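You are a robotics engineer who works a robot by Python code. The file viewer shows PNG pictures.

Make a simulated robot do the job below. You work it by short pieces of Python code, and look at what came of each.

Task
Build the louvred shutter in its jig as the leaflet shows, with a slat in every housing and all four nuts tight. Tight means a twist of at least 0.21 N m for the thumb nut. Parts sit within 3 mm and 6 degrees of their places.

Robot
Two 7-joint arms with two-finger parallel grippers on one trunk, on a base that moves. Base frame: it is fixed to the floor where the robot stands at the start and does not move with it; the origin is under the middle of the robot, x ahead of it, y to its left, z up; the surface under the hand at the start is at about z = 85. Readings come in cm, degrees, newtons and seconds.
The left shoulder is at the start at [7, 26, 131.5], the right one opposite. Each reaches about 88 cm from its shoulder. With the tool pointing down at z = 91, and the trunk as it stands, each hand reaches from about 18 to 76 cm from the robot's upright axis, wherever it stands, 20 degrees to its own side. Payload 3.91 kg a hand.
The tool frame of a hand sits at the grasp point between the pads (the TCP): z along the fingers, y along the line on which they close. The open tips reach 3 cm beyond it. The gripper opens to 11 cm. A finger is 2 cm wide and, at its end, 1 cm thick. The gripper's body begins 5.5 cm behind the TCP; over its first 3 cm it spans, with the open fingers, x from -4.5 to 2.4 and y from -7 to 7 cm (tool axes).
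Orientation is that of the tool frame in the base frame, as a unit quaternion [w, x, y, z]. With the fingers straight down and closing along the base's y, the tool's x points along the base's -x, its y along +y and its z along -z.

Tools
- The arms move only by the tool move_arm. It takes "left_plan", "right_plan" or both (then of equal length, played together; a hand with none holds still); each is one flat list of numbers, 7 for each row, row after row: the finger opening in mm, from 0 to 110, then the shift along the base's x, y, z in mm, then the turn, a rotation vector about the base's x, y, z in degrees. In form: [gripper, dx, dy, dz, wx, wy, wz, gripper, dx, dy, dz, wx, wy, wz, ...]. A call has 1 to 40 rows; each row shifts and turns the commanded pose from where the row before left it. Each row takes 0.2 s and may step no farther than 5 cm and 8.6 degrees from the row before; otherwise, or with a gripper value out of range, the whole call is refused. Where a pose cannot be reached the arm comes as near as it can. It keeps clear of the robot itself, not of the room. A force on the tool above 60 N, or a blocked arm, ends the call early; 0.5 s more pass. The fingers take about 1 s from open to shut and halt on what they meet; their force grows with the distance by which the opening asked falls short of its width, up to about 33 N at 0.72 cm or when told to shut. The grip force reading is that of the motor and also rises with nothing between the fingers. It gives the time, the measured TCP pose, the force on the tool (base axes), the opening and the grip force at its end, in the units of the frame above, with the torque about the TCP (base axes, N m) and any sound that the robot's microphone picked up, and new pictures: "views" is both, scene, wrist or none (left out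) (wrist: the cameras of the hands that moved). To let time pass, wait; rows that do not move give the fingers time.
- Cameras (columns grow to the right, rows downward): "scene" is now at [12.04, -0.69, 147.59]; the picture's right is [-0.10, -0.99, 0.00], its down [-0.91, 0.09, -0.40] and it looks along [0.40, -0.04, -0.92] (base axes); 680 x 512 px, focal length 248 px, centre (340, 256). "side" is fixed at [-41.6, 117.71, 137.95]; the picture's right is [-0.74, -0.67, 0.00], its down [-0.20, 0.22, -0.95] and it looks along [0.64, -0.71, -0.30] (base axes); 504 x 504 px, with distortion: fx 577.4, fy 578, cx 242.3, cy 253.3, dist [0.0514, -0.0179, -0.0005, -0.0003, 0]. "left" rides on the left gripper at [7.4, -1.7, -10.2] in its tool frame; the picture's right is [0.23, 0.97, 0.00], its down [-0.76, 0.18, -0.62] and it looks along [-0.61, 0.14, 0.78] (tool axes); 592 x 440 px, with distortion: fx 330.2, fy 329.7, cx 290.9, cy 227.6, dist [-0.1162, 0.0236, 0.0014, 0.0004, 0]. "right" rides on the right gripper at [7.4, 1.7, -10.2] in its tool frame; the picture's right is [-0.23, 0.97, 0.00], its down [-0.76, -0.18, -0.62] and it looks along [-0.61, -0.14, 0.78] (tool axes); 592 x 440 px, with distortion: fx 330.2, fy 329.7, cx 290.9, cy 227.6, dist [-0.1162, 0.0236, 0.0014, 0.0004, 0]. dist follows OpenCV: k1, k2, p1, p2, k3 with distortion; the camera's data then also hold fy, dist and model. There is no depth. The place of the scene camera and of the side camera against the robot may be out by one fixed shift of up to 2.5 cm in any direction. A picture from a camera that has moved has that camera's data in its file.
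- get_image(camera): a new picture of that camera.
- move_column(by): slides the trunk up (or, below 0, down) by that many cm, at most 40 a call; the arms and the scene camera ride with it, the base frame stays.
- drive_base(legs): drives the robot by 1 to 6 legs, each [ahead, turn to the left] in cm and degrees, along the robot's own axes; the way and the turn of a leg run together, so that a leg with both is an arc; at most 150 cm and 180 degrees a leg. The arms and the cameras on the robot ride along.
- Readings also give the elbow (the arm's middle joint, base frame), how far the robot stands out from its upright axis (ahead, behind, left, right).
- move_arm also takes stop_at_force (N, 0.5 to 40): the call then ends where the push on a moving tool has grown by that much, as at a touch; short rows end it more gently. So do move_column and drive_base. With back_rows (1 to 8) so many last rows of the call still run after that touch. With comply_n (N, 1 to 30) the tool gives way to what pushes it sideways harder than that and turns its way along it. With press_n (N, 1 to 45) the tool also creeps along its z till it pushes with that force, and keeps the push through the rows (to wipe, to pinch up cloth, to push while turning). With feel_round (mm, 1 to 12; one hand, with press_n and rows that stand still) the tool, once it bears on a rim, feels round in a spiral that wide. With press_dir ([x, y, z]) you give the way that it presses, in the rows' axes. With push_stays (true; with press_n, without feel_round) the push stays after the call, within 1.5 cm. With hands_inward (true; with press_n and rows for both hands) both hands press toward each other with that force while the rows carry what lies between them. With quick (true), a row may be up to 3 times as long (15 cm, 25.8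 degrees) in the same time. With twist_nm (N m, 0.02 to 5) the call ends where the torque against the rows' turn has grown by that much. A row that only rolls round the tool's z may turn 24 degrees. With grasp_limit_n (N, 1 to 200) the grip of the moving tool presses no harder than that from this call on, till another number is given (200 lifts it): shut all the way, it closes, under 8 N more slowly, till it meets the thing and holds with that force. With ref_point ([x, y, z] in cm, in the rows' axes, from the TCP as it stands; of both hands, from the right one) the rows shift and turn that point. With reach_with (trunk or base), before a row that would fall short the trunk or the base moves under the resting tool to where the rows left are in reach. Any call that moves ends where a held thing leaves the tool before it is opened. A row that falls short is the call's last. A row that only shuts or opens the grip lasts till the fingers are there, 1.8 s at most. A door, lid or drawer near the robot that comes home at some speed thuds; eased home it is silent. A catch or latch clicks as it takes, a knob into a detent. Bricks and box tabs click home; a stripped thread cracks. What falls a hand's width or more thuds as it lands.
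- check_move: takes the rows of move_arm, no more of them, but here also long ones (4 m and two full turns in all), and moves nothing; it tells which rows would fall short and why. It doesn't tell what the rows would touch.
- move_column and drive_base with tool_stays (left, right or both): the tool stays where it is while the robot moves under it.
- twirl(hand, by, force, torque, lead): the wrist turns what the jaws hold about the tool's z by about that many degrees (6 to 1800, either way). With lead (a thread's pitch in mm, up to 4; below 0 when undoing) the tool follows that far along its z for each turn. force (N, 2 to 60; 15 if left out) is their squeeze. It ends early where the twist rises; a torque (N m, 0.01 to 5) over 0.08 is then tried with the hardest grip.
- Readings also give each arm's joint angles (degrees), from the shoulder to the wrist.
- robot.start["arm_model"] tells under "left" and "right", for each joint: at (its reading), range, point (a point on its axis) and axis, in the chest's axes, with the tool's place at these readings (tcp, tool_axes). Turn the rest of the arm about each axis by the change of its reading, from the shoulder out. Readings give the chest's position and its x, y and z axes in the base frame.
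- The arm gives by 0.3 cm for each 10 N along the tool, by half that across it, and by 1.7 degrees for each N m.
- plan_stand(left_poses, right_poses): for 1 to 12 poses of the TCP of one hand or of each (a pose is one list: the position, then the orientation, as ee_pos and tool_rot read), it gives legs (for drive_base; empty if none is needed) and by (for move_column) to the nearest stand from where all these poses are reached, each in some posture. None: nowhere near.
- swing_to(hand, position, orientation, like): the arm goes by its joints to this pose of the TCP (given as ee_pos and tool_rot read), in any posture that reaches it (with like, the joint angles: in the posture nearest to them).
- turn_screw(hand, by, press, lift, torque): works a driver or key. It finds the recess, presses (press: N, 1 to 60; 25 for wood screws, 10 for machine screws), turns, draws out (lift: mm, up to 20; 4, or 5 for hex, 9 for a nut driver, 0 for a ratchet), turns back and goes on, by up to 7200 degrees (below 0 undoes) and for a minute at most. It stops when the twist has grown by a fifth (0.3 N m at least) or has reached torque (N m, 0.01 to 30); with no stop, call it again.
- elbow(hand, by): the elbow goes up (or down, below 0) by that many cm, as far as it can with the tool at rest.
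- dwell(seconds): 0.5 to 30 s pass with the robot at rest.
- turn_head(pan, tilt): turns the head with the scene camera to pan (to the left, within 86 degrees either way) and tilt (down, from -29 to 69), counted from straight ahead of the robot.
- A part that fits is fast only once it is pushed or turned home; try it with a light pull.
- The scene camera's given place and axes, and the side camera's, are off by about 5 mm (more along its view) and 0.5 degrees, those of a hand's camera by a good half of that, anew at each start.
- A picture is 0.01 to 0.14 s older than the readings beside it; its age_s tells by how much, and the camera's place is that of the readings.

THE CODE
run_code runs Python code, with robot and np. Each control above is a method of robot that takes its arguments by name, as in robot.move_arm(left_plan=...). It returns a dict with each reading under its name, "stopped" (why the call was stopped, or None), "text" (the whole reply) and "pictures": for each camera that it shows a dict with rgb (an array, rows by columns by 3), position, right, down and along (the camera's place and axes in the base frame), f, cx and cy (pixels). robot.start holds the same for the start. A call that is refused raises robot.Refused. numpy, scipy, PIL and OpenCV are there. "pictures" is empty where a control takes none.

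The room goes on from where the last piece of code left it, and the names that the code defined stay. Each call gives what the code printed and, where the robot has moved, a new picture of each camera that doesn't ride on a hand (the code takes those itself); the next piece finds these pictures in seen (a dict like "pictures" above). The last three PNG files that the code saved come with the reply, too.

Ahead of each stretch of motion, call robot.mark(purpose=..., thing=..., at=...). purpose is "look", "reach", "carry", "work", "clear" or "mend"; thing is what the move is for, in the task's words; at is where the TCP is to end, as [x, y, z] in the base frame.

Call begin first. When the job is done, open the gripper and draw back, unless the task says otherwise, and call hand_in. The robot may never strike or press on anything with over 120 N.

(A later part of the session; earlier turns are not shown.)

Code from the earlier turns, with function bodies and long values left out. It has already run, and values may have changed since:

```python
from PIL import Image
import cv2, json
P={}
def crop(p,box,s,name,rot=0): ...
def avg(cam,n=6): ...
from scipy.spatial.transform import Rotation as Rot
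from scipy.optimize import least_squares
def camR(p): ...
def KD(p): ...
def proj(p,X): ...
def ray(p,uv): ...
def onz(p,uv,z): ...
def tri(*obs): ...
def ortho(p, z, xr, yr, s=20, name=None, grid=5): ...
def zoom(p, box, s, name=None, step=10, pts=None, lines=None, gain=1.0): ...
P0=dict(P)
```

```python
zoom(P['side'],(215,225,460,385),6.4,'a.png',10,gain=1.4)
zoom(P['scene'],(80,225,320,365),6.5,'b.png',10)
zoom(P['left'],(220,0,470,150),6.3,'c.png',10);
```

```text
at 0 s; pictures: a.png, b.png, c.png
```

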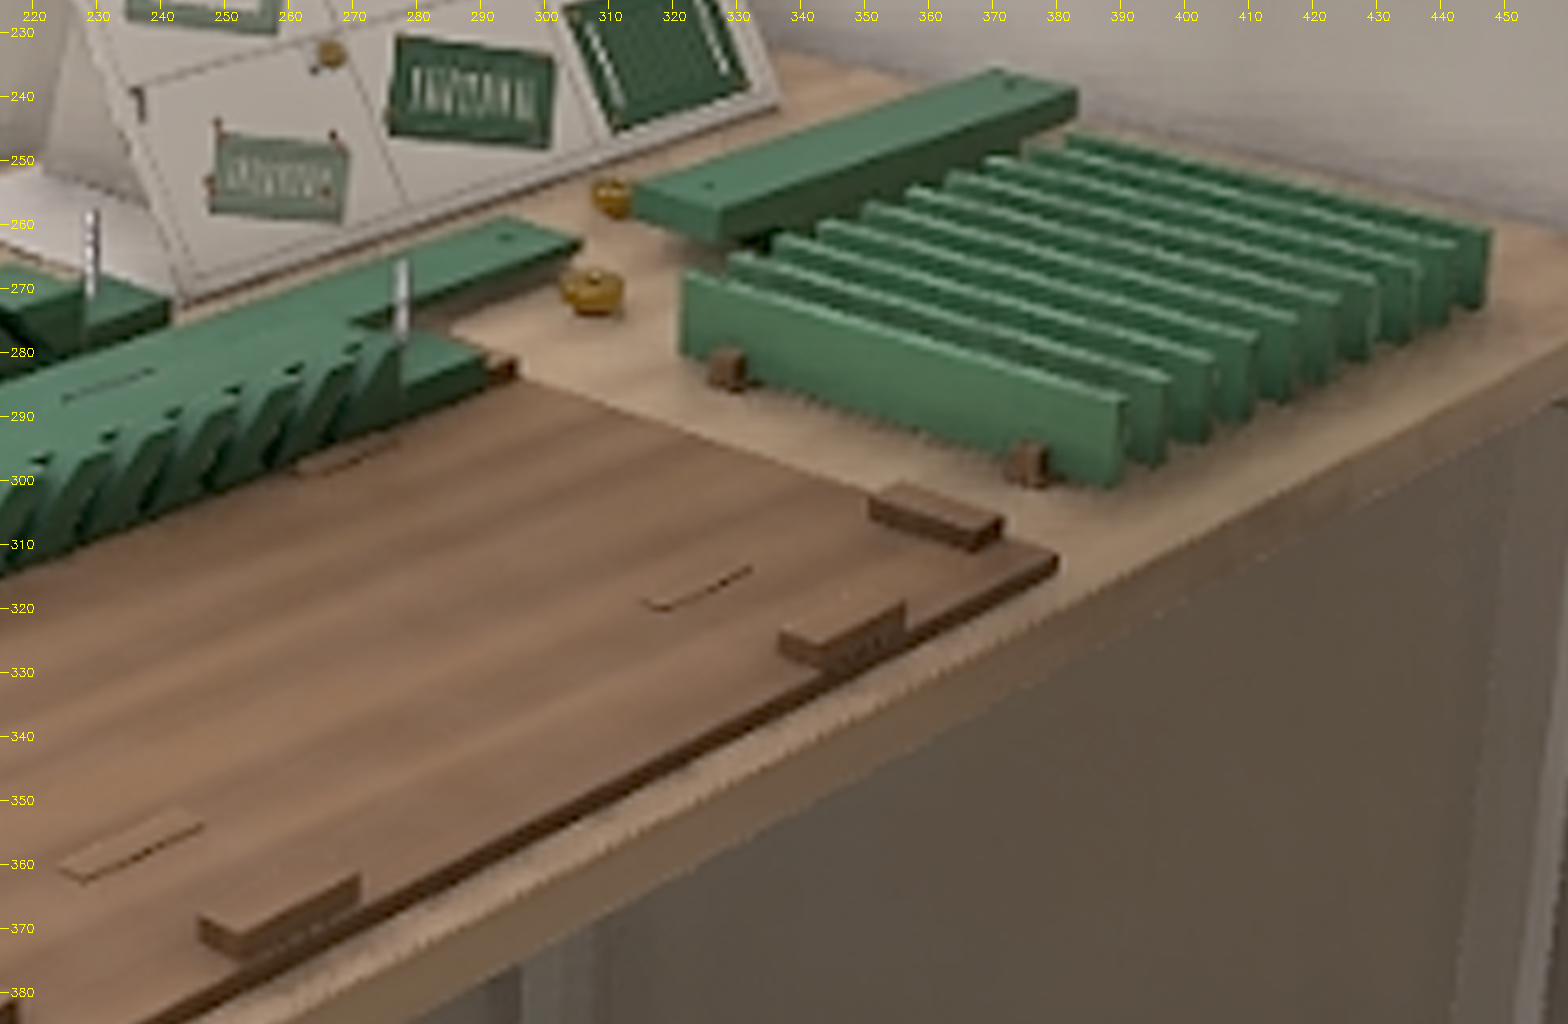

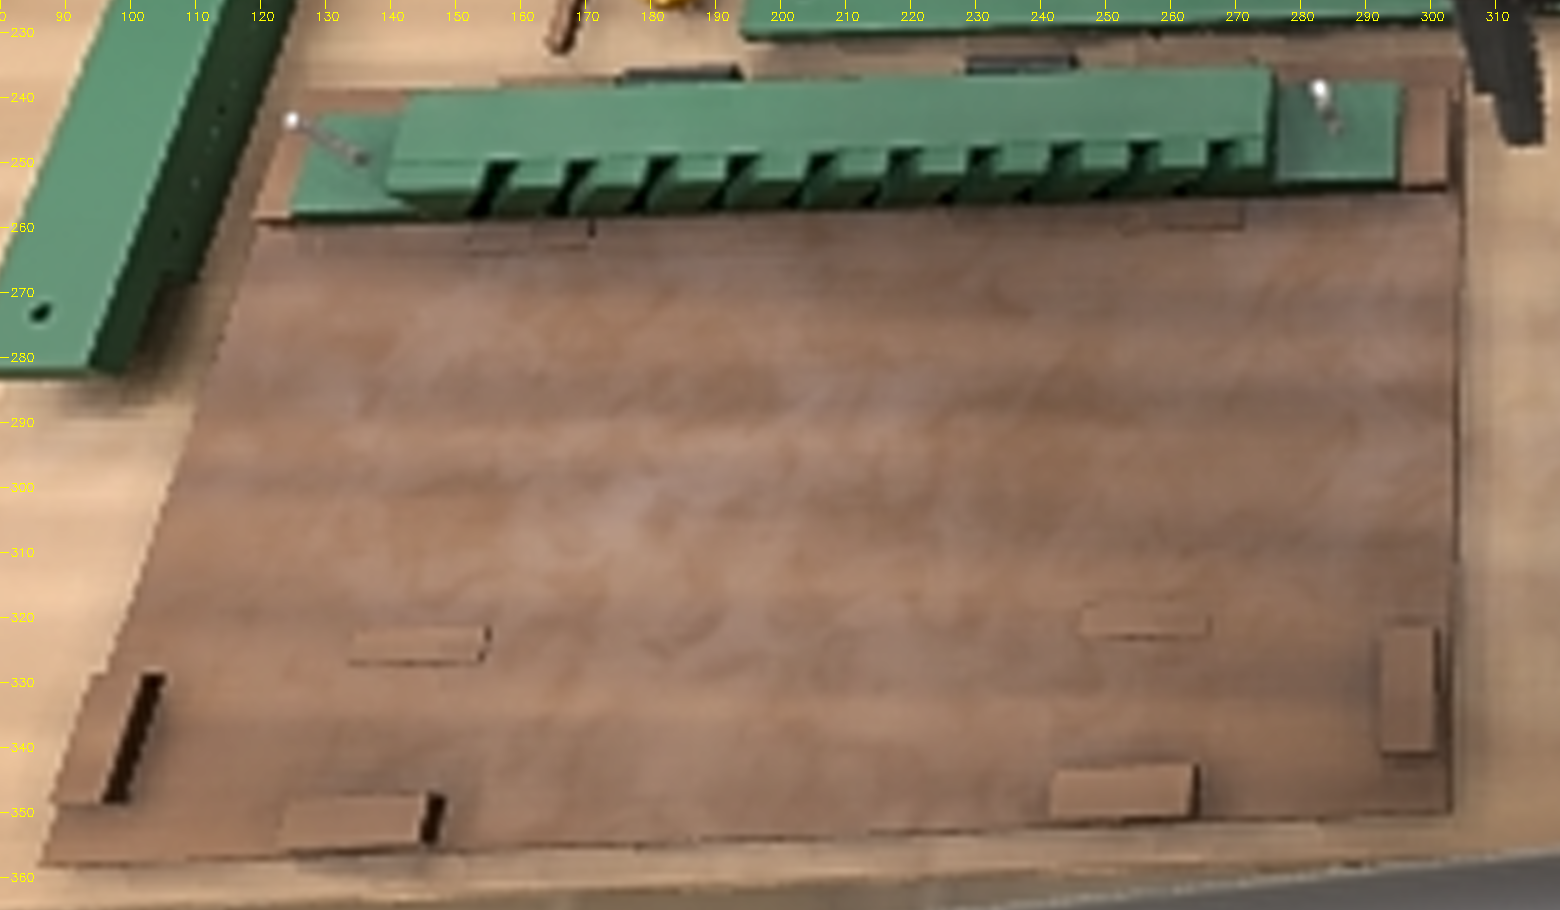

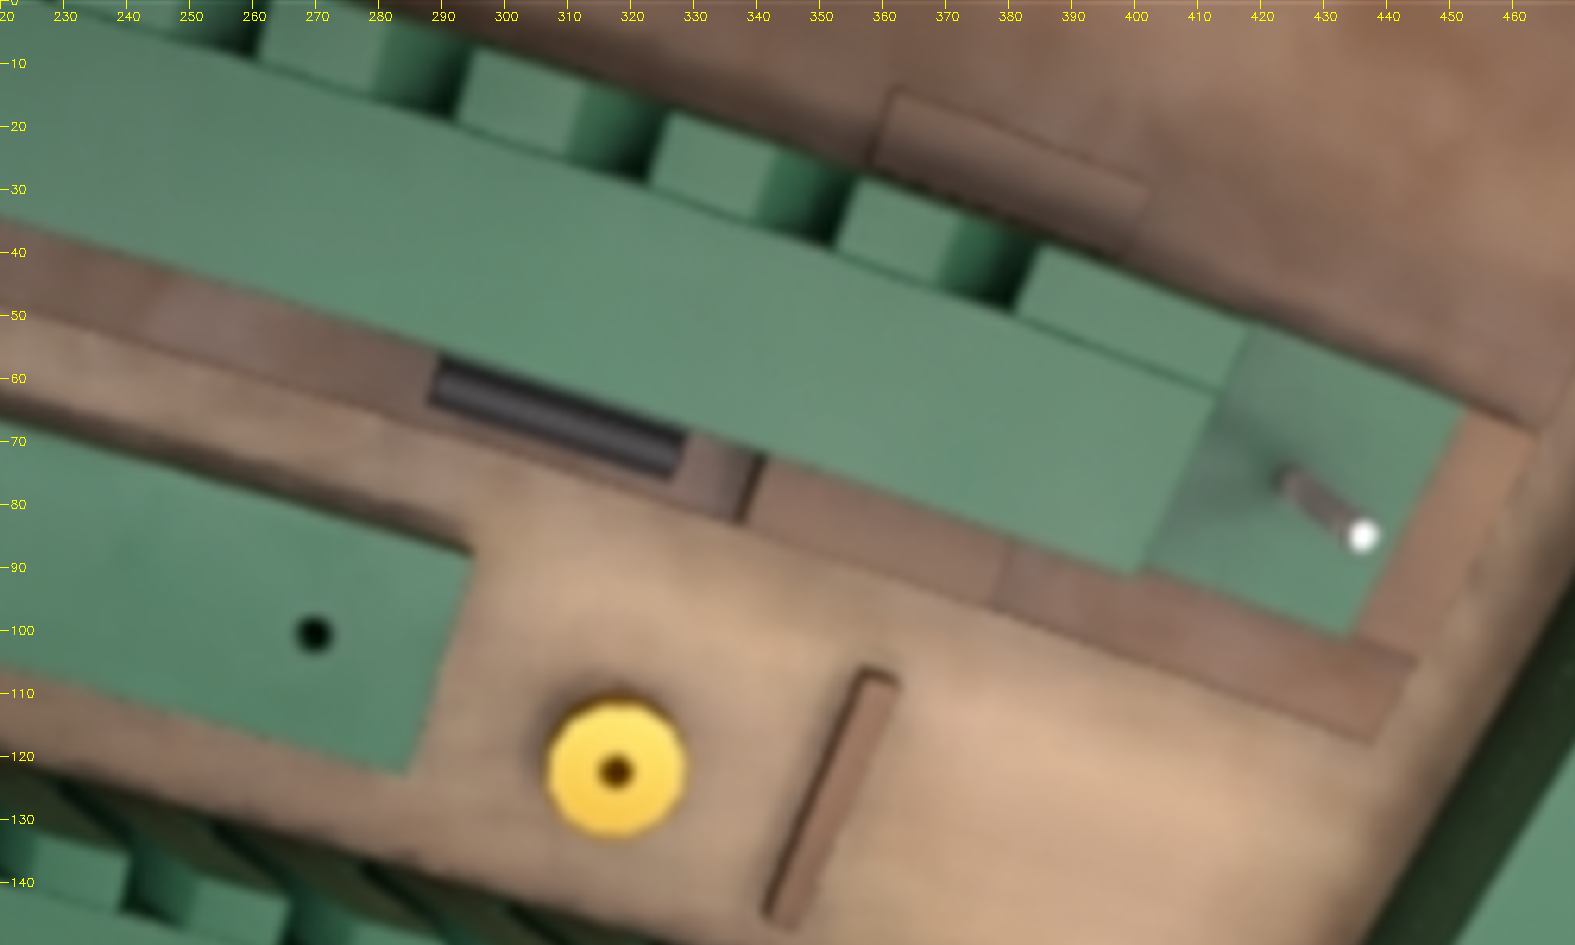

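```python
def blob(p,uv,r=4,dark=True):
    g=p['rgb'].astype(float).sum(2)
    u,v=uv
    for it in range(3):
        x0,y0=int(round(u)),int(round(v))
        ys,xs=np.mgrid[y0-r-2:y0+r+3,x0-r-2:x0+r+3]
        w=g[np.clip(ys,0,g.shape[0]-1),np.clip(xs,0,g.shape[1]-1)]
        d=np.hypot(xs-u,ys-v)
        bg=np.median(w[(d>r)&(d<r+2)])
        w=(bg-w) if dark else (w-bg)
        w=np.where(d<=r,w,0); w=np.clip(w-0.25*w.max(),0,None)
        u,v=(w*xs).sum()/w.sum(),(w*ys).sum()/w.sum()
    return (round(u,2),round(v,2))
PIC={}
for c in P0: PIC[c+'0']=dict(P0[c],cam=c)
OBS=[]
def add(pic,name,uv,ref=None,sig=0.4):
    if ref: uv=blob(PIC[pic],uv,abs(ref),ref>0)
    OBS.append((pic,name,np.array(uv,float),sig))
for n,uv,r in [('fsL',(151.5,182.9),2),('fsR',(279.7,173.8),2),('N1',(135.2,170),0),('N2',(182.3,221.1),2),('nsL',(203.7,222.9),2),('rLf',(115.4,200),2),('rLn',(86.2,273.1),3),('s1L',(124.9,243.5),0),('s1R',(283.1,238.6),0),('s2L',(136.2,197.1),0),('s2R',(278.2,193.4),0),('rRL',(372.9,229.4),2),('rRR',(454.4,229.3),2),
  ('jNL',(80+40/6.5,225+862/6.5),0),('jNR',(80+1450/6.5,225+810/6.5),0),('sl0n',(290+309/7,200+963/7),0),('sl0f',(290+295/7,200+390/7),0),('sl9f',(290+1042/7,200+366/7),0),('sl9n',(290+1162/7,200+925/7),0)]: add('scene0',n,uv,r,0.3 if r else 0.6)
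for n,uv,r in [('N1',(36.6,307),0),('fsL',(72,308.9),2),('fsR',(198.9,266.1),0),('rLf',(62,316.9),2),('rLn',(122.3,352.1),2),('s2L',(94.9,299),0),('s1L',(145.3,312),0),('s2R',(229.4,258.1),0),('nsL',(182,301),0),('s1R',(278,265.9),0),('nsR',(293.9,262.2),0),('rRL',(325.8,254.1),0),('rRR',(372.8,238.3),0),('N3',(307.8,268.1),0),
  ('jNL',(25+1336/7,250+1021/7),0),('jNR',(215+1059/6.4,225+555/6.4),0),('sl0n',(215+1122/6.4,225+398/6.4),0),('sl0f',(215+686/6.4,225+270/6.4),0),('sl9f',(215+1070/6.4,225+134/6.4),0),('sl9n',(215+1488/6.4,225+230/6.4),0)]: add('side0',n,uv,r,0.35 if r else 0.6)
for n,uv,r in [('nsL',(269.9,100.7),5),('N2',(317.9,122.5),4),('s1L',(436.3,85),-4),('rLn',(531.8,51.8),5),('fsL',(364.5,230.4),4),('N1',(384.5,262.3),3),('s2L',(390.2,201.4),0),('s2R',(75.5,120),0)]: add('left0',n,uv,r,0.3 if r else 0.8)
for n,uv,r in [('N3',(313.8,168.5),4),('N4',(247.7,222.7),3),('rRL',(249.2,192.3),4),('rRR',(100.2,212.1),4),('nsR',(310.8,205.4),4),('nsL',(578.1,169.8),4),('sl0f',(10+824/2.6,330/2.6),0),('sl9f',(10+262/2.6,430/2.6),0)]: add('right0',n,uv,r,0.3 if r else 0.8)
CAMS=['scene','side','left','right']
CAL={c:np.zeros(6) for c in CAMS}
def cor(p,cal=None):
    c=(cal or CAL)[p['cam']]
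    R=camR(p); U,S,Vt=np.linalg.svd(R); R=U@Vt
    q=dict(p); q['position']=np.array(p['position'],float)+c[:3]@R
    R2=Rot.from_rotvec(np.radians(c[3:])).as_matrix().T@R
    q['right'],q['down'],q['along']=R2
    return q
PT={}
EXTRA=[]
def bundle(verbose=True):
    global CAL
    names=sorted({o[1] for o in OBS if sum(1 for q in OBS if q[1]==o[1])>1})
    obs=[o for o in OBS if o[1] in names]
    X0=[PT[n] if n in PT else tri(*[(cor(PIC[o[0]]),o[2]) for o in obs if o[1]==n])[0] for n in names]
    x0=np.concatenate([CAL[c] for c in CAMS]+X0)
    def f(x):
        cal={c:x[6*i:6*i+6] for i,c in enumerate(CAMS)}
        X=dict(zip(names,x[24:].reshape(-1,3)))
        pc={k:cor(PIC[k],cal) for k in {o[0] for o in obs}}
        r=[(proj(pc[o[0]],X[o[1]])-o[2])/o[3] for o in obs]
        r+= [cal[c]/np.array([1.2]*3+[.4]*3) for c in CAMS[:2]]+[cal[c]/np.array([.2]*3+[.25]*3) for c in CAMS[2:]]
        r+=[np.atleast_1d(e(X)) for e in EXTRA]
        return np.concatenate(r)
    s=least_squares(f,x0,loss='soft_l1',f_scale=2)
    CAL={c:s.x[6*i:6*i+6] for i,c in enumerate(CAMS)}
    PT.update(dict(zip(names,s.x[24:].reshape(-1,3))))
    cov=np.linalg.inv(s.jac.T@s.jac); sd=np.sqrt(np.diag(cov))
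    if verbose:
        for i,c in enumerate(CAMS): print(c,CAL[c].round(2),sd[6*i:6*i+6].round(2))
        for i,n in enumerate(names):
            print(n,PT[n].round(2),sd[24+3*i:27+3*i].round(2),[(o[0],(proj(cor(PIC[o[0]]),PT[n])-o[2]).round(1).tolist()) for o in obs if o[1]==n])
np.set_printoptions(suppress=True,linewidth=200)
bundle()
d=lambda a,b:(np.linalg.norm(PT[a]-PT[b]).round(2),np.degrees(np.arctan2(*(PT[a]-PT[b])[[0,1]])).round(2))
for a,b in [('fsL','fsR'),('nsL','nsR'),('s1L','s1R'),('s2L','s2R'),('rLf','rLn'),('rRL','rRR'),('jNL','jNR'),('sl0f','sl0n'),('sl9f','sl9n'),('sl0f','sl9f'),('sl0n','sl9n')]: print(a,b,d(a,b))
```

```text
scene [ 2.05 -0.94 -0.27  0.15  0.16 -0.16] [0.33 0.33 0.27 0.24 0.21 0.16]
side [ 0.01 -0.25 -0.11 -0.08 -0.01  0.14] [0.45 0.66 0.84 0.25 0.18 0.23]
left [ 0.05 -0.14  0.04  0.18 -0.05  0.04] [0.18 0.19 0.17 0.21 0.21 0.18]
right [ 0.03  0.11 -0.03 -0.15  0.1   0.18] [0.19 0.18 0.17 0.23 0.18 0.17]
N1 [76.89 57.13 85.76] [0.41 0.36 0.37] [('scene0', [0.3, -0.3]), ('side0', [0.2, 0.1]), ('left0', [0.1, 0.0])]
N2 [55.69 39.09 85.69] [0.27 0.25 0.37] [('scene0', [0.0, -0.0]), ('left0', [0.0, -0.0])]
N3 [45.66 -6.25 86.02] [0.25 0.23 0.38] [('side0', [0.1, 0.1]), ('right0', [0.0, 0.0])]
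fsL [71.53 51.49 85.05] [0.36 0.32 0.35] [('scene0', [0.0, 0.1]), ('side0', [-0.2, -0.2]), ('left0', [-0.0, -0.1])]
fsR [71.21 10.84 85.23] [0.39 0.23 0.38] [('scene0', [0.0, 0.0]), ('side0', [-0.1, -0.1])]
jNL [20.1  56.09 84.98] [0.25 0.36 0.37] [('scene0', [0.2, 0.4]), ('side0', [-0.3, -0.2])]
jNR [16.91  5.35 85.07] [0.24 0.26 0.41] [('scene0', [0.0, 0.1]), ('side0', [-0.1, -0.0])]
nsL [54.25 32.63 85.9 ] [0.25 0.22 0.33] [('scene0', [0.1, 0.0]), ('side0', [0.1, -0.1]), ('left0', [0.1, 0.0]), ('right0', [0.0, 0.0])]
nsR [51.65 -7.88 85.97] [0.29 0.24 0.39] [('side0', [0.2, 0.1]), ('right0', [0.0, 0.0])]
rLf [63.67 58.55 87.62] [0.32 0.35 0.34] [('scene0', [-0.0, -0.1]), ('side0', [0.0, 0.1])]
rLn [40.74 59.96 87.64] [0.23 0.35 0.33] [('scene0', [-0.1, 0.1]), ('side0', [0.1, 0.0]), ('left0', [-0.0, 0.1])]
rRL [ 46.31 -15.58  87.76] [0.28 0.28 0.41] [('scene0', [-0.1, 0.1]), ('side0', [-0.4, -0.2]), ('right0', [-0.1, -0.0])]
rRR [ 44.1  -38.33  87.89] [0.31 0.49 0.46] [('scene0', [-0.0, -0.0]), ('side0', [0.0, 0.0]), ('right0', [-0.0, 0.0])]
s1L [46.83 49.44 90.66] [0.23 0.29 0.32] [('scene0', [0.1, -0.1]), ('side0', [-0.2, -0.1]), ('left0', [-0.0, -0.0])]
s1R [44.26  8.77 90.81] [0.26 0.24 0.35] [('scene0', [-0.1, -0.2]), ('side0', [0.1, 0.1])]
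s2L [62.53 50.89 89.7 ] [0.32 0.31 0.33] [('scene0', [-0.2, -0.4]), ('side0', [0.0, 0.1]), ('left0', [-0.1, -0.3])]
s2R [59.75 10.33 89.84] [0.29 0.25 0.34] [('scene0', [-0.3, -0.1]), ('side0', [-0.1, 0.3]), ('left0', [-0.3, -0.0])]
sl0f [39.17 -3.56 88.46] [0.23 0.23 0.37] [('scene0', [-0.1, -0.1]), ('side0', [0.1, 0.1]), ('right0', [-0.0, 0.0])]
sl0n [18.66 -2.24 88.44] [0.24 0.28 0.4 ] [('scene0', [-0.2, -0.3]), ('side0', [0.4, 0.1])]
sl9f [ 37.48 -32.09  88.21] [0.28 0.45 0.47] [('scene0', [0.3, 0.0]), ('side0', [-0.1, -0.1]), ('right0', [0.2, -0.2])]
sl9n [ 17.01 -30.59  88.38] [0.27 0.44 0.47] [('scene0', [-0.0, -0.0]), ('side0', [0.0, -0.0])]
fsL fsR (np.float64(40.64), np.float64(0.45))
nsL nsR (np.float64(40.59), np.float64(3.67))
s1L s1R (np.float64(40.75), np.float64(3.62))
s2L s2R (np.float64(40.66), np.float64(3.91))
rLf rLn (np.float64(22.97), np.float64(93.5))
rRL rRR (np.float64(22.85), np.float64(5.56))
jNL jNR (np.float64(50.83), np.float64(3.6))
sl0f sl0n (np.float64(20.55), np.float64(93.69))
sl9f sl9n (np.float64(20.53), np.float64(94.19))
sl0f sl9f (np.float64(28.58), np.float64(3.4))
sl0n sl9n (np.float64(28.4), np.float64(3.34))
at 0 s; pictures: none, as the robot has not moved
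```

```python
TH=np.radians(3.62)
U=np.array([np.cos(TH),-np.sin(TH),0]);V=np.array([np.sin(TH),np.cos(TH),0]);Z=np.array([0,0,1.])
O=(PT['s1L']+PT['s1R'])/2-U*11.45; O[2]=0
print(O)
def J(a,b,z): return O+a*U+b*V+z*Z
def toJ(X): X=np.asarray(X)-O; return np.array([X@U,X@V,X@Z]).T
def plane(p,o,e1,e2,r1,r2,s=30,name=None,grid=1,gain=1.0,lab=1):
    # columns: e1 from r1[0] to r1[1]; rows: e2 from r2[0] to r2[1]
    a=np.linspace(r1[0],r1[1],int(abs(r1[1]-r1[0])*s)+1); b=np.linspace(r2[0],r2[1],int(abs(r2[1]-r2[0])*s)+1)
    X=o+a[None,:,None]*e1+b[:,None,None]*e2
    uv=proj(p,X).astype(np.float32)
    im=cv2.remap(p['rgb'],uv[...,0],uv[...,1],cv2.INTER_CUBIC)
    if gain!=1: im=(255*np.clip(im/255.,0,1)**(1/gain)).astype(np.uint8)
    if grid:
        ov=im.copy()
        for t in np.arange(np.ceil(min(r1)/grid),max(r1)/grid+1e-6):
            c=int(round(abs(t*grid-r1[0])*s)); cv2.line(ov,(c,0),(c,im.shape[0]),(255,255,0),1)
        for t in np.arange(np.ceil(min(r2)/grid),max(r2)/grid+1e-6):
            c=int(round(abs(t*grid-r2[0])*s)); cv2.line(ov,(0,c),(im.shape[1],c),(255,255,0),1)
        im=cv2.addWeighted(im,0.8,ov,0.2,0)
        for t in np.arange(np.ceil(min(r1)/grid),max(r1)/grid+1e-6):
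            c=int(round(abs(t*grid-r1[0])*s))
            if t%lab==0: cv2.putText(im,f'{t*grid+0:g}',(c+1,11),0,0.4,(255,255,255),1)
        for t in np.arange(np.ceil(min(r2)/grid),max(r2)/grid+1e-6):
            c=int(round(abs(t*grid-r2[0])*s))
            if t%lab==0: cv2.putText(im,f'{t*grid+0:g}',(1,c-2),0,0.4,(255,255,255),1)
    if name: Image.fromarray(im).save(name)
    return im
def top(p,z,vr,ur,s=30,name=None,**k): return plane(p,O+z*Z,V,U,vr,ur,s,name,**k)
def save(ims,name,h=False):
    if h:
        m=max(i.shape[0] for i in ims); im=np.hstack([np.pad(i,((0,m-i.shape[0]),(0,4),(0,0))) for i in ims])
    else:
        m=max(i.shape[1] for i in ims); im=np.vstack([np.pad(i,((0,4),(0,m-i.shape[1]),(0,0))) for i in ims])
    Image.fromarray(im).save(name)
C=lambda k:cor(PIC[k])
for n in PT: print(n,toJ(PT[n]).round(2))
save([top(C(k),88.2,(26,-26),(16,7),30) for k in ['scene0','left0','right0','side0']],'a.png')
save([plane(C(k),O+9.2*U,V,Z,(26,-26),(92,84),30,gain=1.5) for k in ['side0','scene0']]+[plane(C(k),O+24.7*U,V,Z,(26,-26),(92,83),30,gain=1.8) for k in ['side0','left0']],'b.png')
top(C('scene0'),85.0,(28,-28),(24,-18),27,'c.png');
```

```text
[34.11607526 29.82492228  0.        ]
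N1 [40.97 29.95 85.76]
N2 [20.95 10.61 85.69]
N3 [ 13.8  -35.28  86.02]
fsL [35.97 23.98 85.05]
fsR [ 38.22 -16.6   85.23]
jNL [-15.65  25.33  84.98]
jNR [-15.63 -25.51  85.07]
nsL [19.92  4.07 85.9 ]
nsR [ 19.88 -36.52  85.97]
rLf [27.68 30.54 87.62]
rLn [ 4.71 30.49 87.64]
rRL [ 15.04 -44.55  87.76]
rRR [ 14.27 -67.38  87.89]
s1L [11.45 20.37 90.66]
s1R [ 11.45 -20.37  90.81]
s2L [27.03 22.82 89.7 ]
s2R [ 26.82 -17.84  89.84]
sl0f [  7.15 -33.    88.46]
sl0n [-13.4  -32.98  88.44]
sl9f [  7.26 -61.58  88.21]
sl9n [-13.26 -61.38  88.38]
at 0 s; pictures: a.png, b.png, c.png
```

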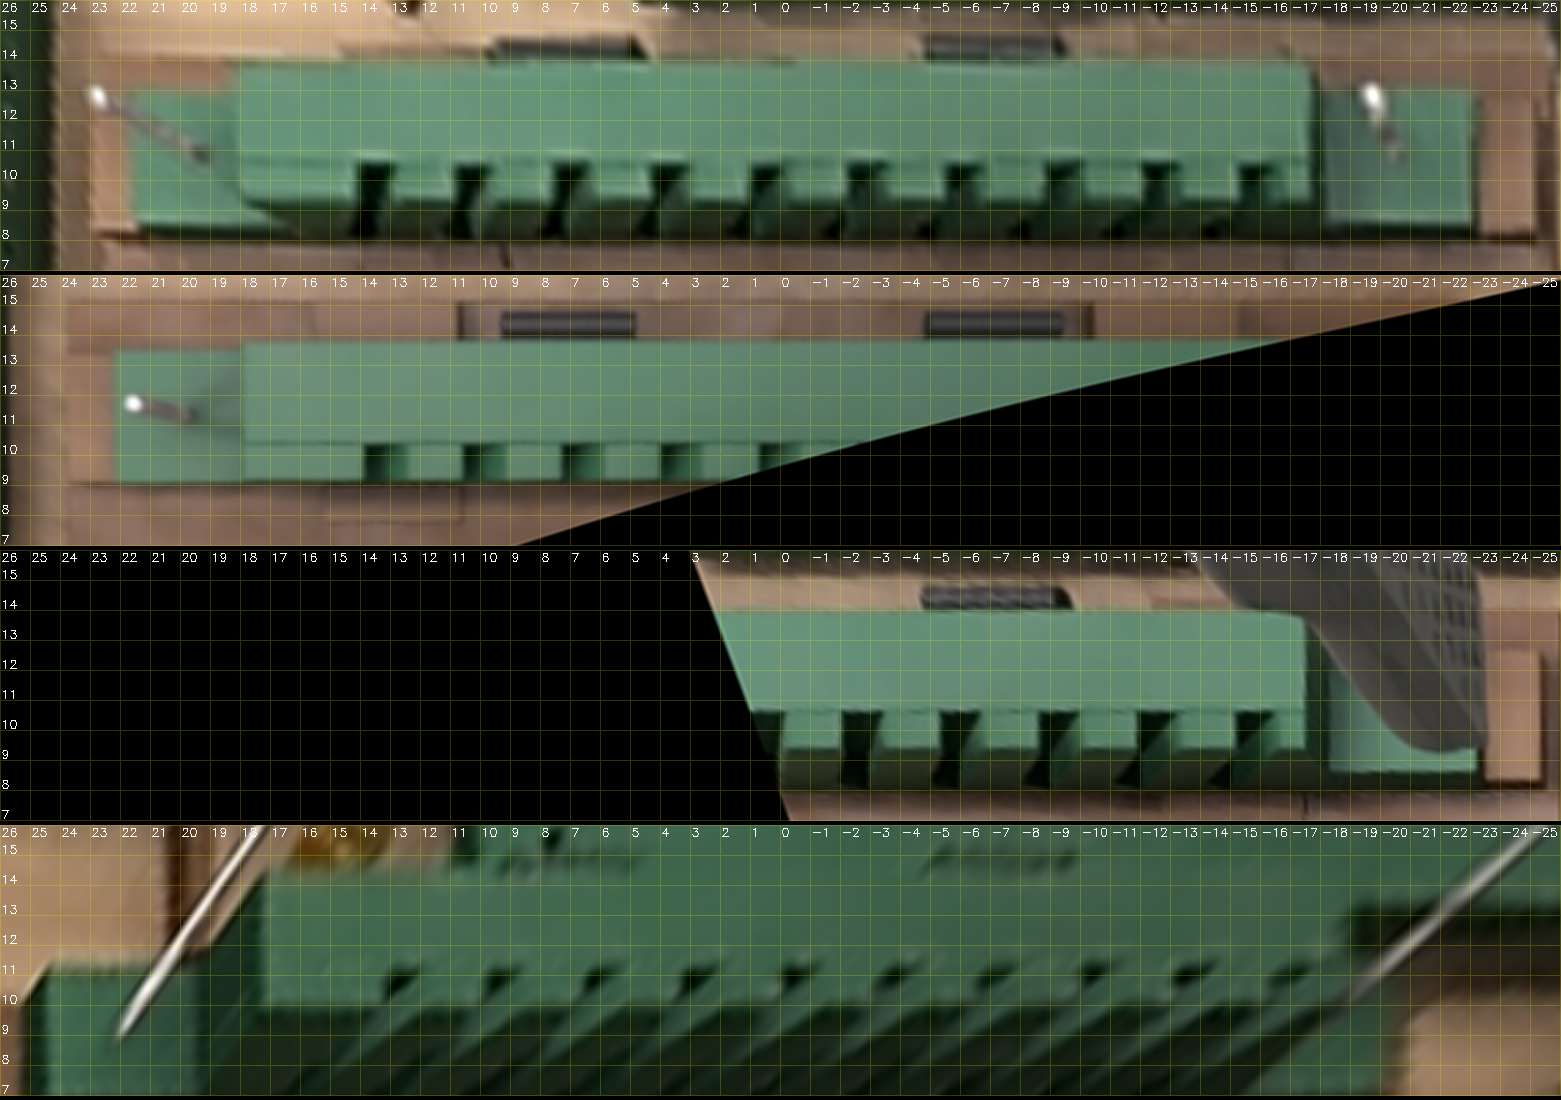

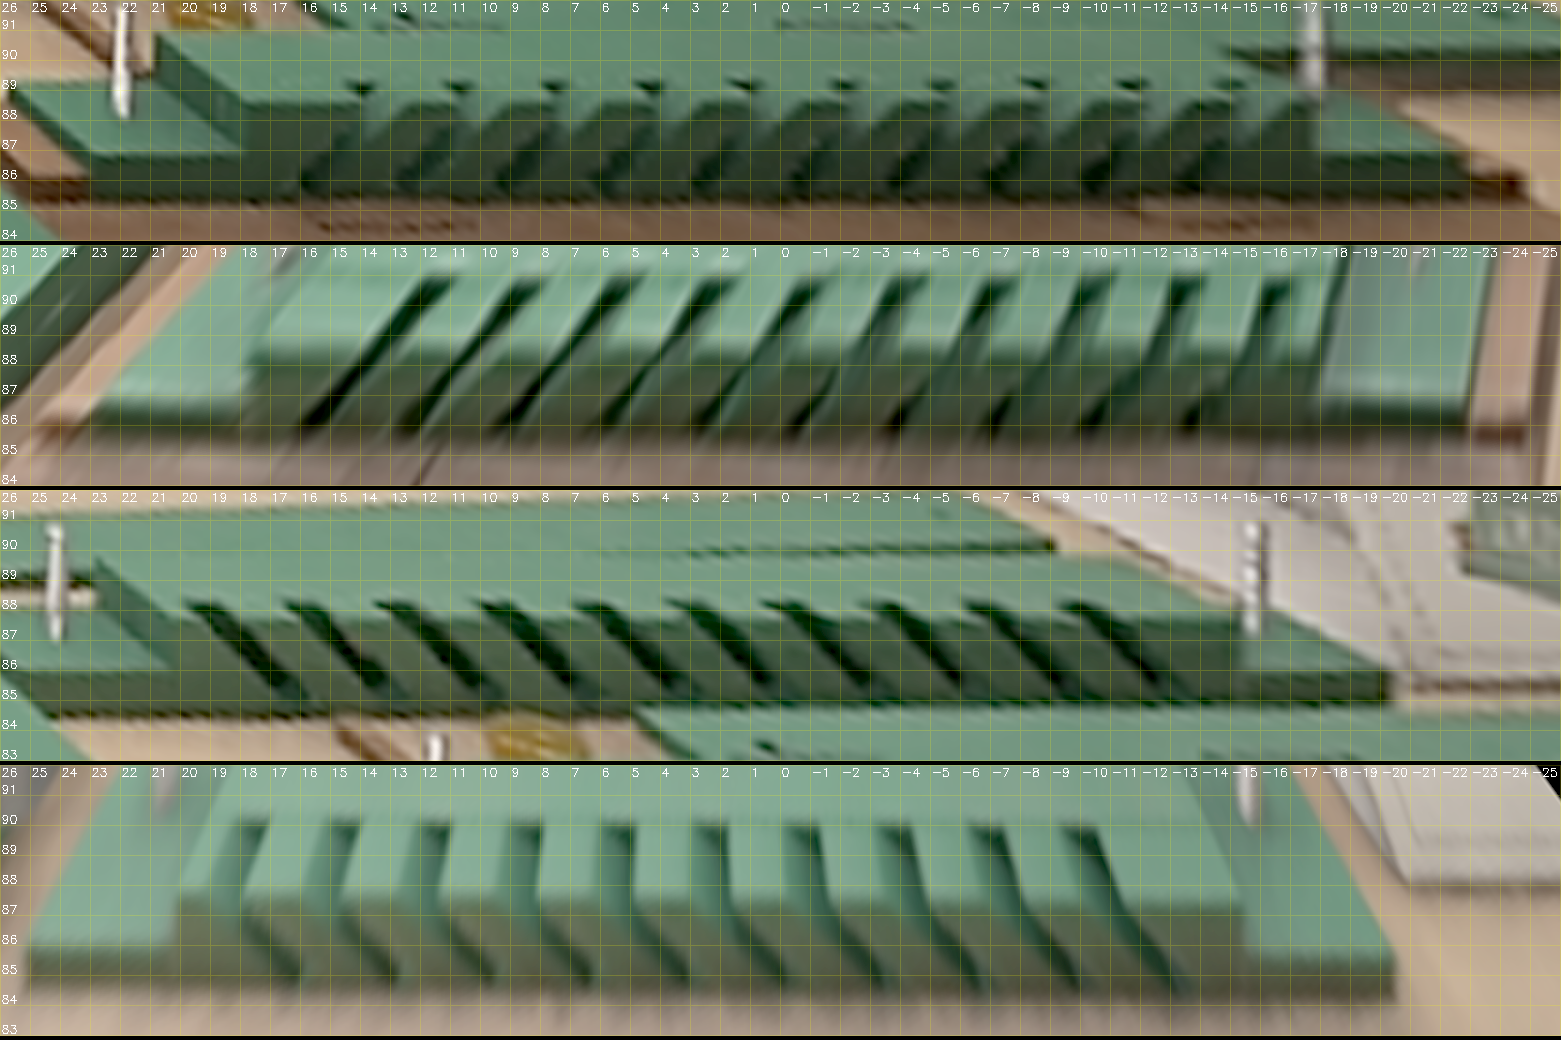

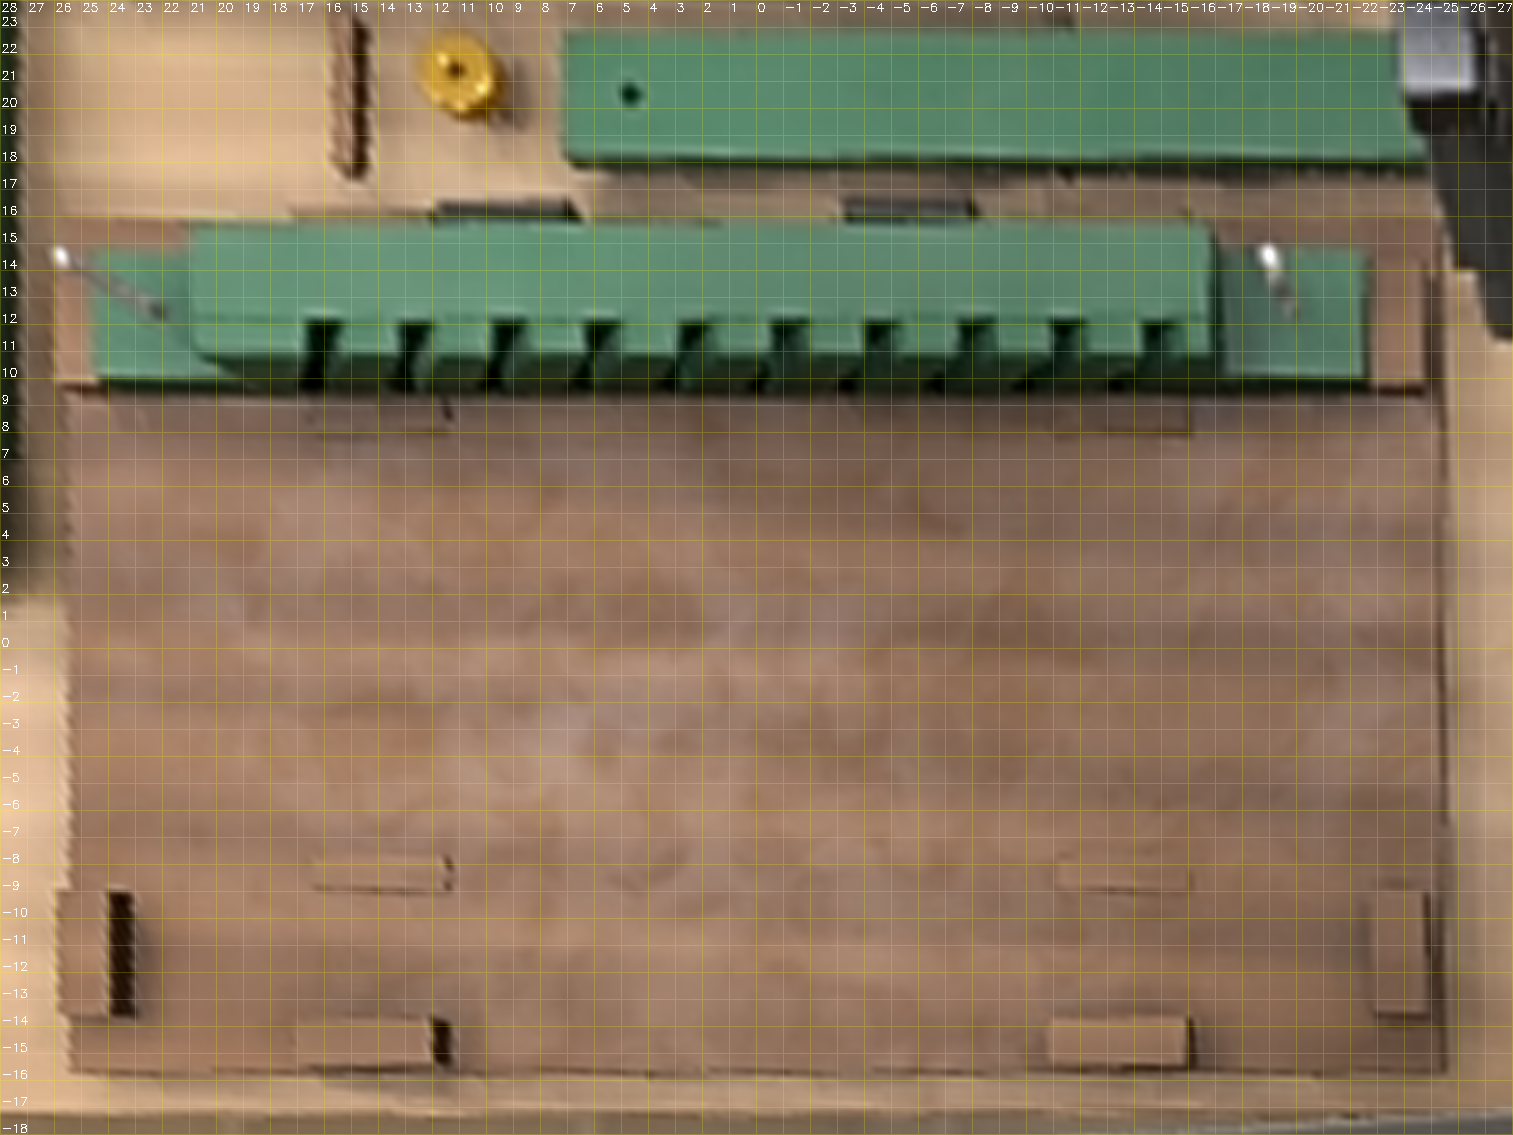

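```python
AM=robot.start['arm_model']
ST={k:v for k,v in robot.start.items()}
def upd(r):
    for k,v in r.items():
        if k!='pictures': ST[k]=v
    return r
def q2R(q): return Rot.from_quat([q[1],q[2],q[3],q[0]])
def R2q(R): x,y,z,w=R.as_quat(); return [w,x,y,z]
RD=Rot.from_matrix(np.array([[-1,0,0],[0,1,0],[0,0,-1.]]))
def Rz(a): return Rot.from_rotvec([0,0,np.radians(a)])
def Rax(ax,a): return Rot.from_rotvec(np.array(ax,float)*np.radians(a))
def down(yaw): return Rz(yaw)*RD
def fk(h,q,chest=(0.02,0.06,131.5),full=False):
    m=AM[h]; R=np.eye(3); t=np.zeros(3); pts=[]
    for i in range(7):
        p=np.array(m['point'][i]); a=np.array(m['axis'][i]); a=a/np.linalg.norm(a)
        pts.append(R@p+t+chest)
        Ri=Rot.from_rotvec(a*np.radians(q[i]-m['at'][i])).as_matrix()
        t=t+R@(p-Ri@p); R=R@Ri
    pos=R@np.array(m['tcp'])+t+chest
    Rt=Rot.from_matrix(R@np.array(m['tool_axes']).T)
    return (pos,Rt,np.array(pts)) if full else (pos,Rt)
def ik(h,pos,R,q0,chest=(0.02,0.06,131.5),w=0.002):
    rg=np.array(AM[h]['range']); mid=rg.mean(1); hw=(rg[:,1]-rg[:,0])/2
    def f(q):
        p,Rt=fk(h,q,chest)
        return np.concatenate([p-pos,30*(Rt*R.inv()).as_rotvec(),w*(q-q0),0.1*((q-mid)/hw)**5])
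    s=least_squares(f,np.clip(q0,rg[:,0]+.1,rg[:,1]-.1),bounds=(rg[:,0],rg[:,1]))
    return s.x,np.linalg.norm(s.fun[:6])
def rows_between(p0,R0,p1,R1,g,n=None,ms=45,ma=8):
    dp=(np.array(p1)-p0)*10; dw=np.degrees((R1*R0.inv()).as_rotvec())
    n=n or max(1,int(np.ceil(max(np.linalg.norm(dp)/ms,np.linalg.norm(dw)/ma))))
    return [[g,*(dp/n),*(dw/n)]]*n
def cur(h): return np.array(ST[h+'_ee_pos'],float),q2R(ST[h+'_tool_rot'])
def chk(h,wps,g=60):
    p,R=cur(h); rows=[]
    for p1,R1 in wps:
        rows+=rows_between(p,R,p1,R1,g,1); p,R=np.array(p1,float),R1
    r=robot.check_move(**{h+'_plan':[float(x) for row in rows for x in row]})
    return r
r=chk('left',[((61,30.6,100),down(-94)),((61,30.6,88),down(-94)),((61,30.6,98),down(-94)),((45,30.6,98),down(-184)),((30,30.6,98),down(-274)),((22.7,30.6,89),down(-274))])
print(r['text']); print(r.keys())
def sim(h,wps,q=None,n=4,chest=(0.02,0.06,131.5),start=None):
    q=np.array(ST[h+'_joint angles'] if q is None else q,float); p,R=start or fk(h,q,chest)
    for p1,R1 in wps:
        p1=np.array(p1,float)
        for t in np.linspace(0,1,n+1)[1:]:
            q,e=ik(h,p+(p1-p)*t,Rot.from_rotvec((R1*R.inv()).as_rotvec()*t)*R,q,chest)
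        p,R=p1,R1
        print(p1.round(1),q.round(0),round(e,2),'elbow',fk(h,q,chest,True)[2][3].round(0))
    return q
sim('left',[((61,30.6,100),down(-94)),((61,30.6,88),down(-94)),((61,30.6,98),down(-94)),((45,30.6,98),down(-184)),((30,30.6,98),down(-274)),((22.7,30.6,89),down(-274))]);
print()
sim('left',[((61,30.6,100),down(86)),((61,30.6,88),down(86)),((61,30.6,98),down(86)),((45,30.6,98),down(-4)),((30,30.6,98),down(-94)),((22.7,30.6,89),down(-94))]);
```

```text
left hand would fall short: row 5, 6 (row 5: joint 3, 4 at its end (1 is at the shoulder); short by 1.1 cm and 5.0 degrees; another posture of the arm reaches the last pose; with reach_with the robot looks for a place from which the rows are in reach)
dict_keys(['stopped', 'text', 'left hand would fall short', 'pictures'])
[ 61.   30.6 100. ] [ 101.   27. -126.   76.  -62.   16.   46.] 0.0 elbow [ 42.  41. 136.]
[61.  30.6 88. ] [  83.   25. -117.   62.  -60.    8.   37.] 0.0 elbow [ 42.  39. 126.]
[61.  30.6 98. ] [  94.   28. -117.   73.  -67.   11.   42.] 0.0 elbow [ 42.  42. 133.]
[45.  30.6 98. ] [  99.   43. -120.  116.  -65.   -4.  -23.] 0.0 elbow [ 36.  50. 135.]
[30.  30.6 98. ] [ 109.   38. -147.  144.  -48.  -23.  -95.] 0.77 elbow [ 37.  48. 139.]
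[22.7 30.6 89. ] [  80.   42. -138.  144.  -57.  -47.  -93.] 0.0 elbow [ 36.  50. 124.]

[ 61.   30.6 100. ] [ 83.   5. -95.   2. -84.   6. 172.] 6.61 elbow [ 45.  27. 126.]
[61.  30.6 88. ] [ 73.   6. -85.   2. -78.  -4. 171.] 3.35 elbow [ 43.  27. 121.]
[61.  30.6 98. ] [ 79.  11. -38.   2. -84. -51. 162.] 5.39 elbow [ 44.  31. 127.]
[45.  30.6 98. ] [ 69.  13.   5.   2. -84. -93.  66.] 18.28 elbow [ 42.  35. 121.]
[30.  30.6 98. ] [  58.   16.   25.    2.  -84. -109.  -28.] 29.81 elbow [ 39.  38. 115.]
[22.7 30.6 89. ] [ 51.  14. -74.   2. -84.  -6. -20.] 30.17 elbow [ 37.  32. 109.]
at 0 s; pictures: scene, side
```

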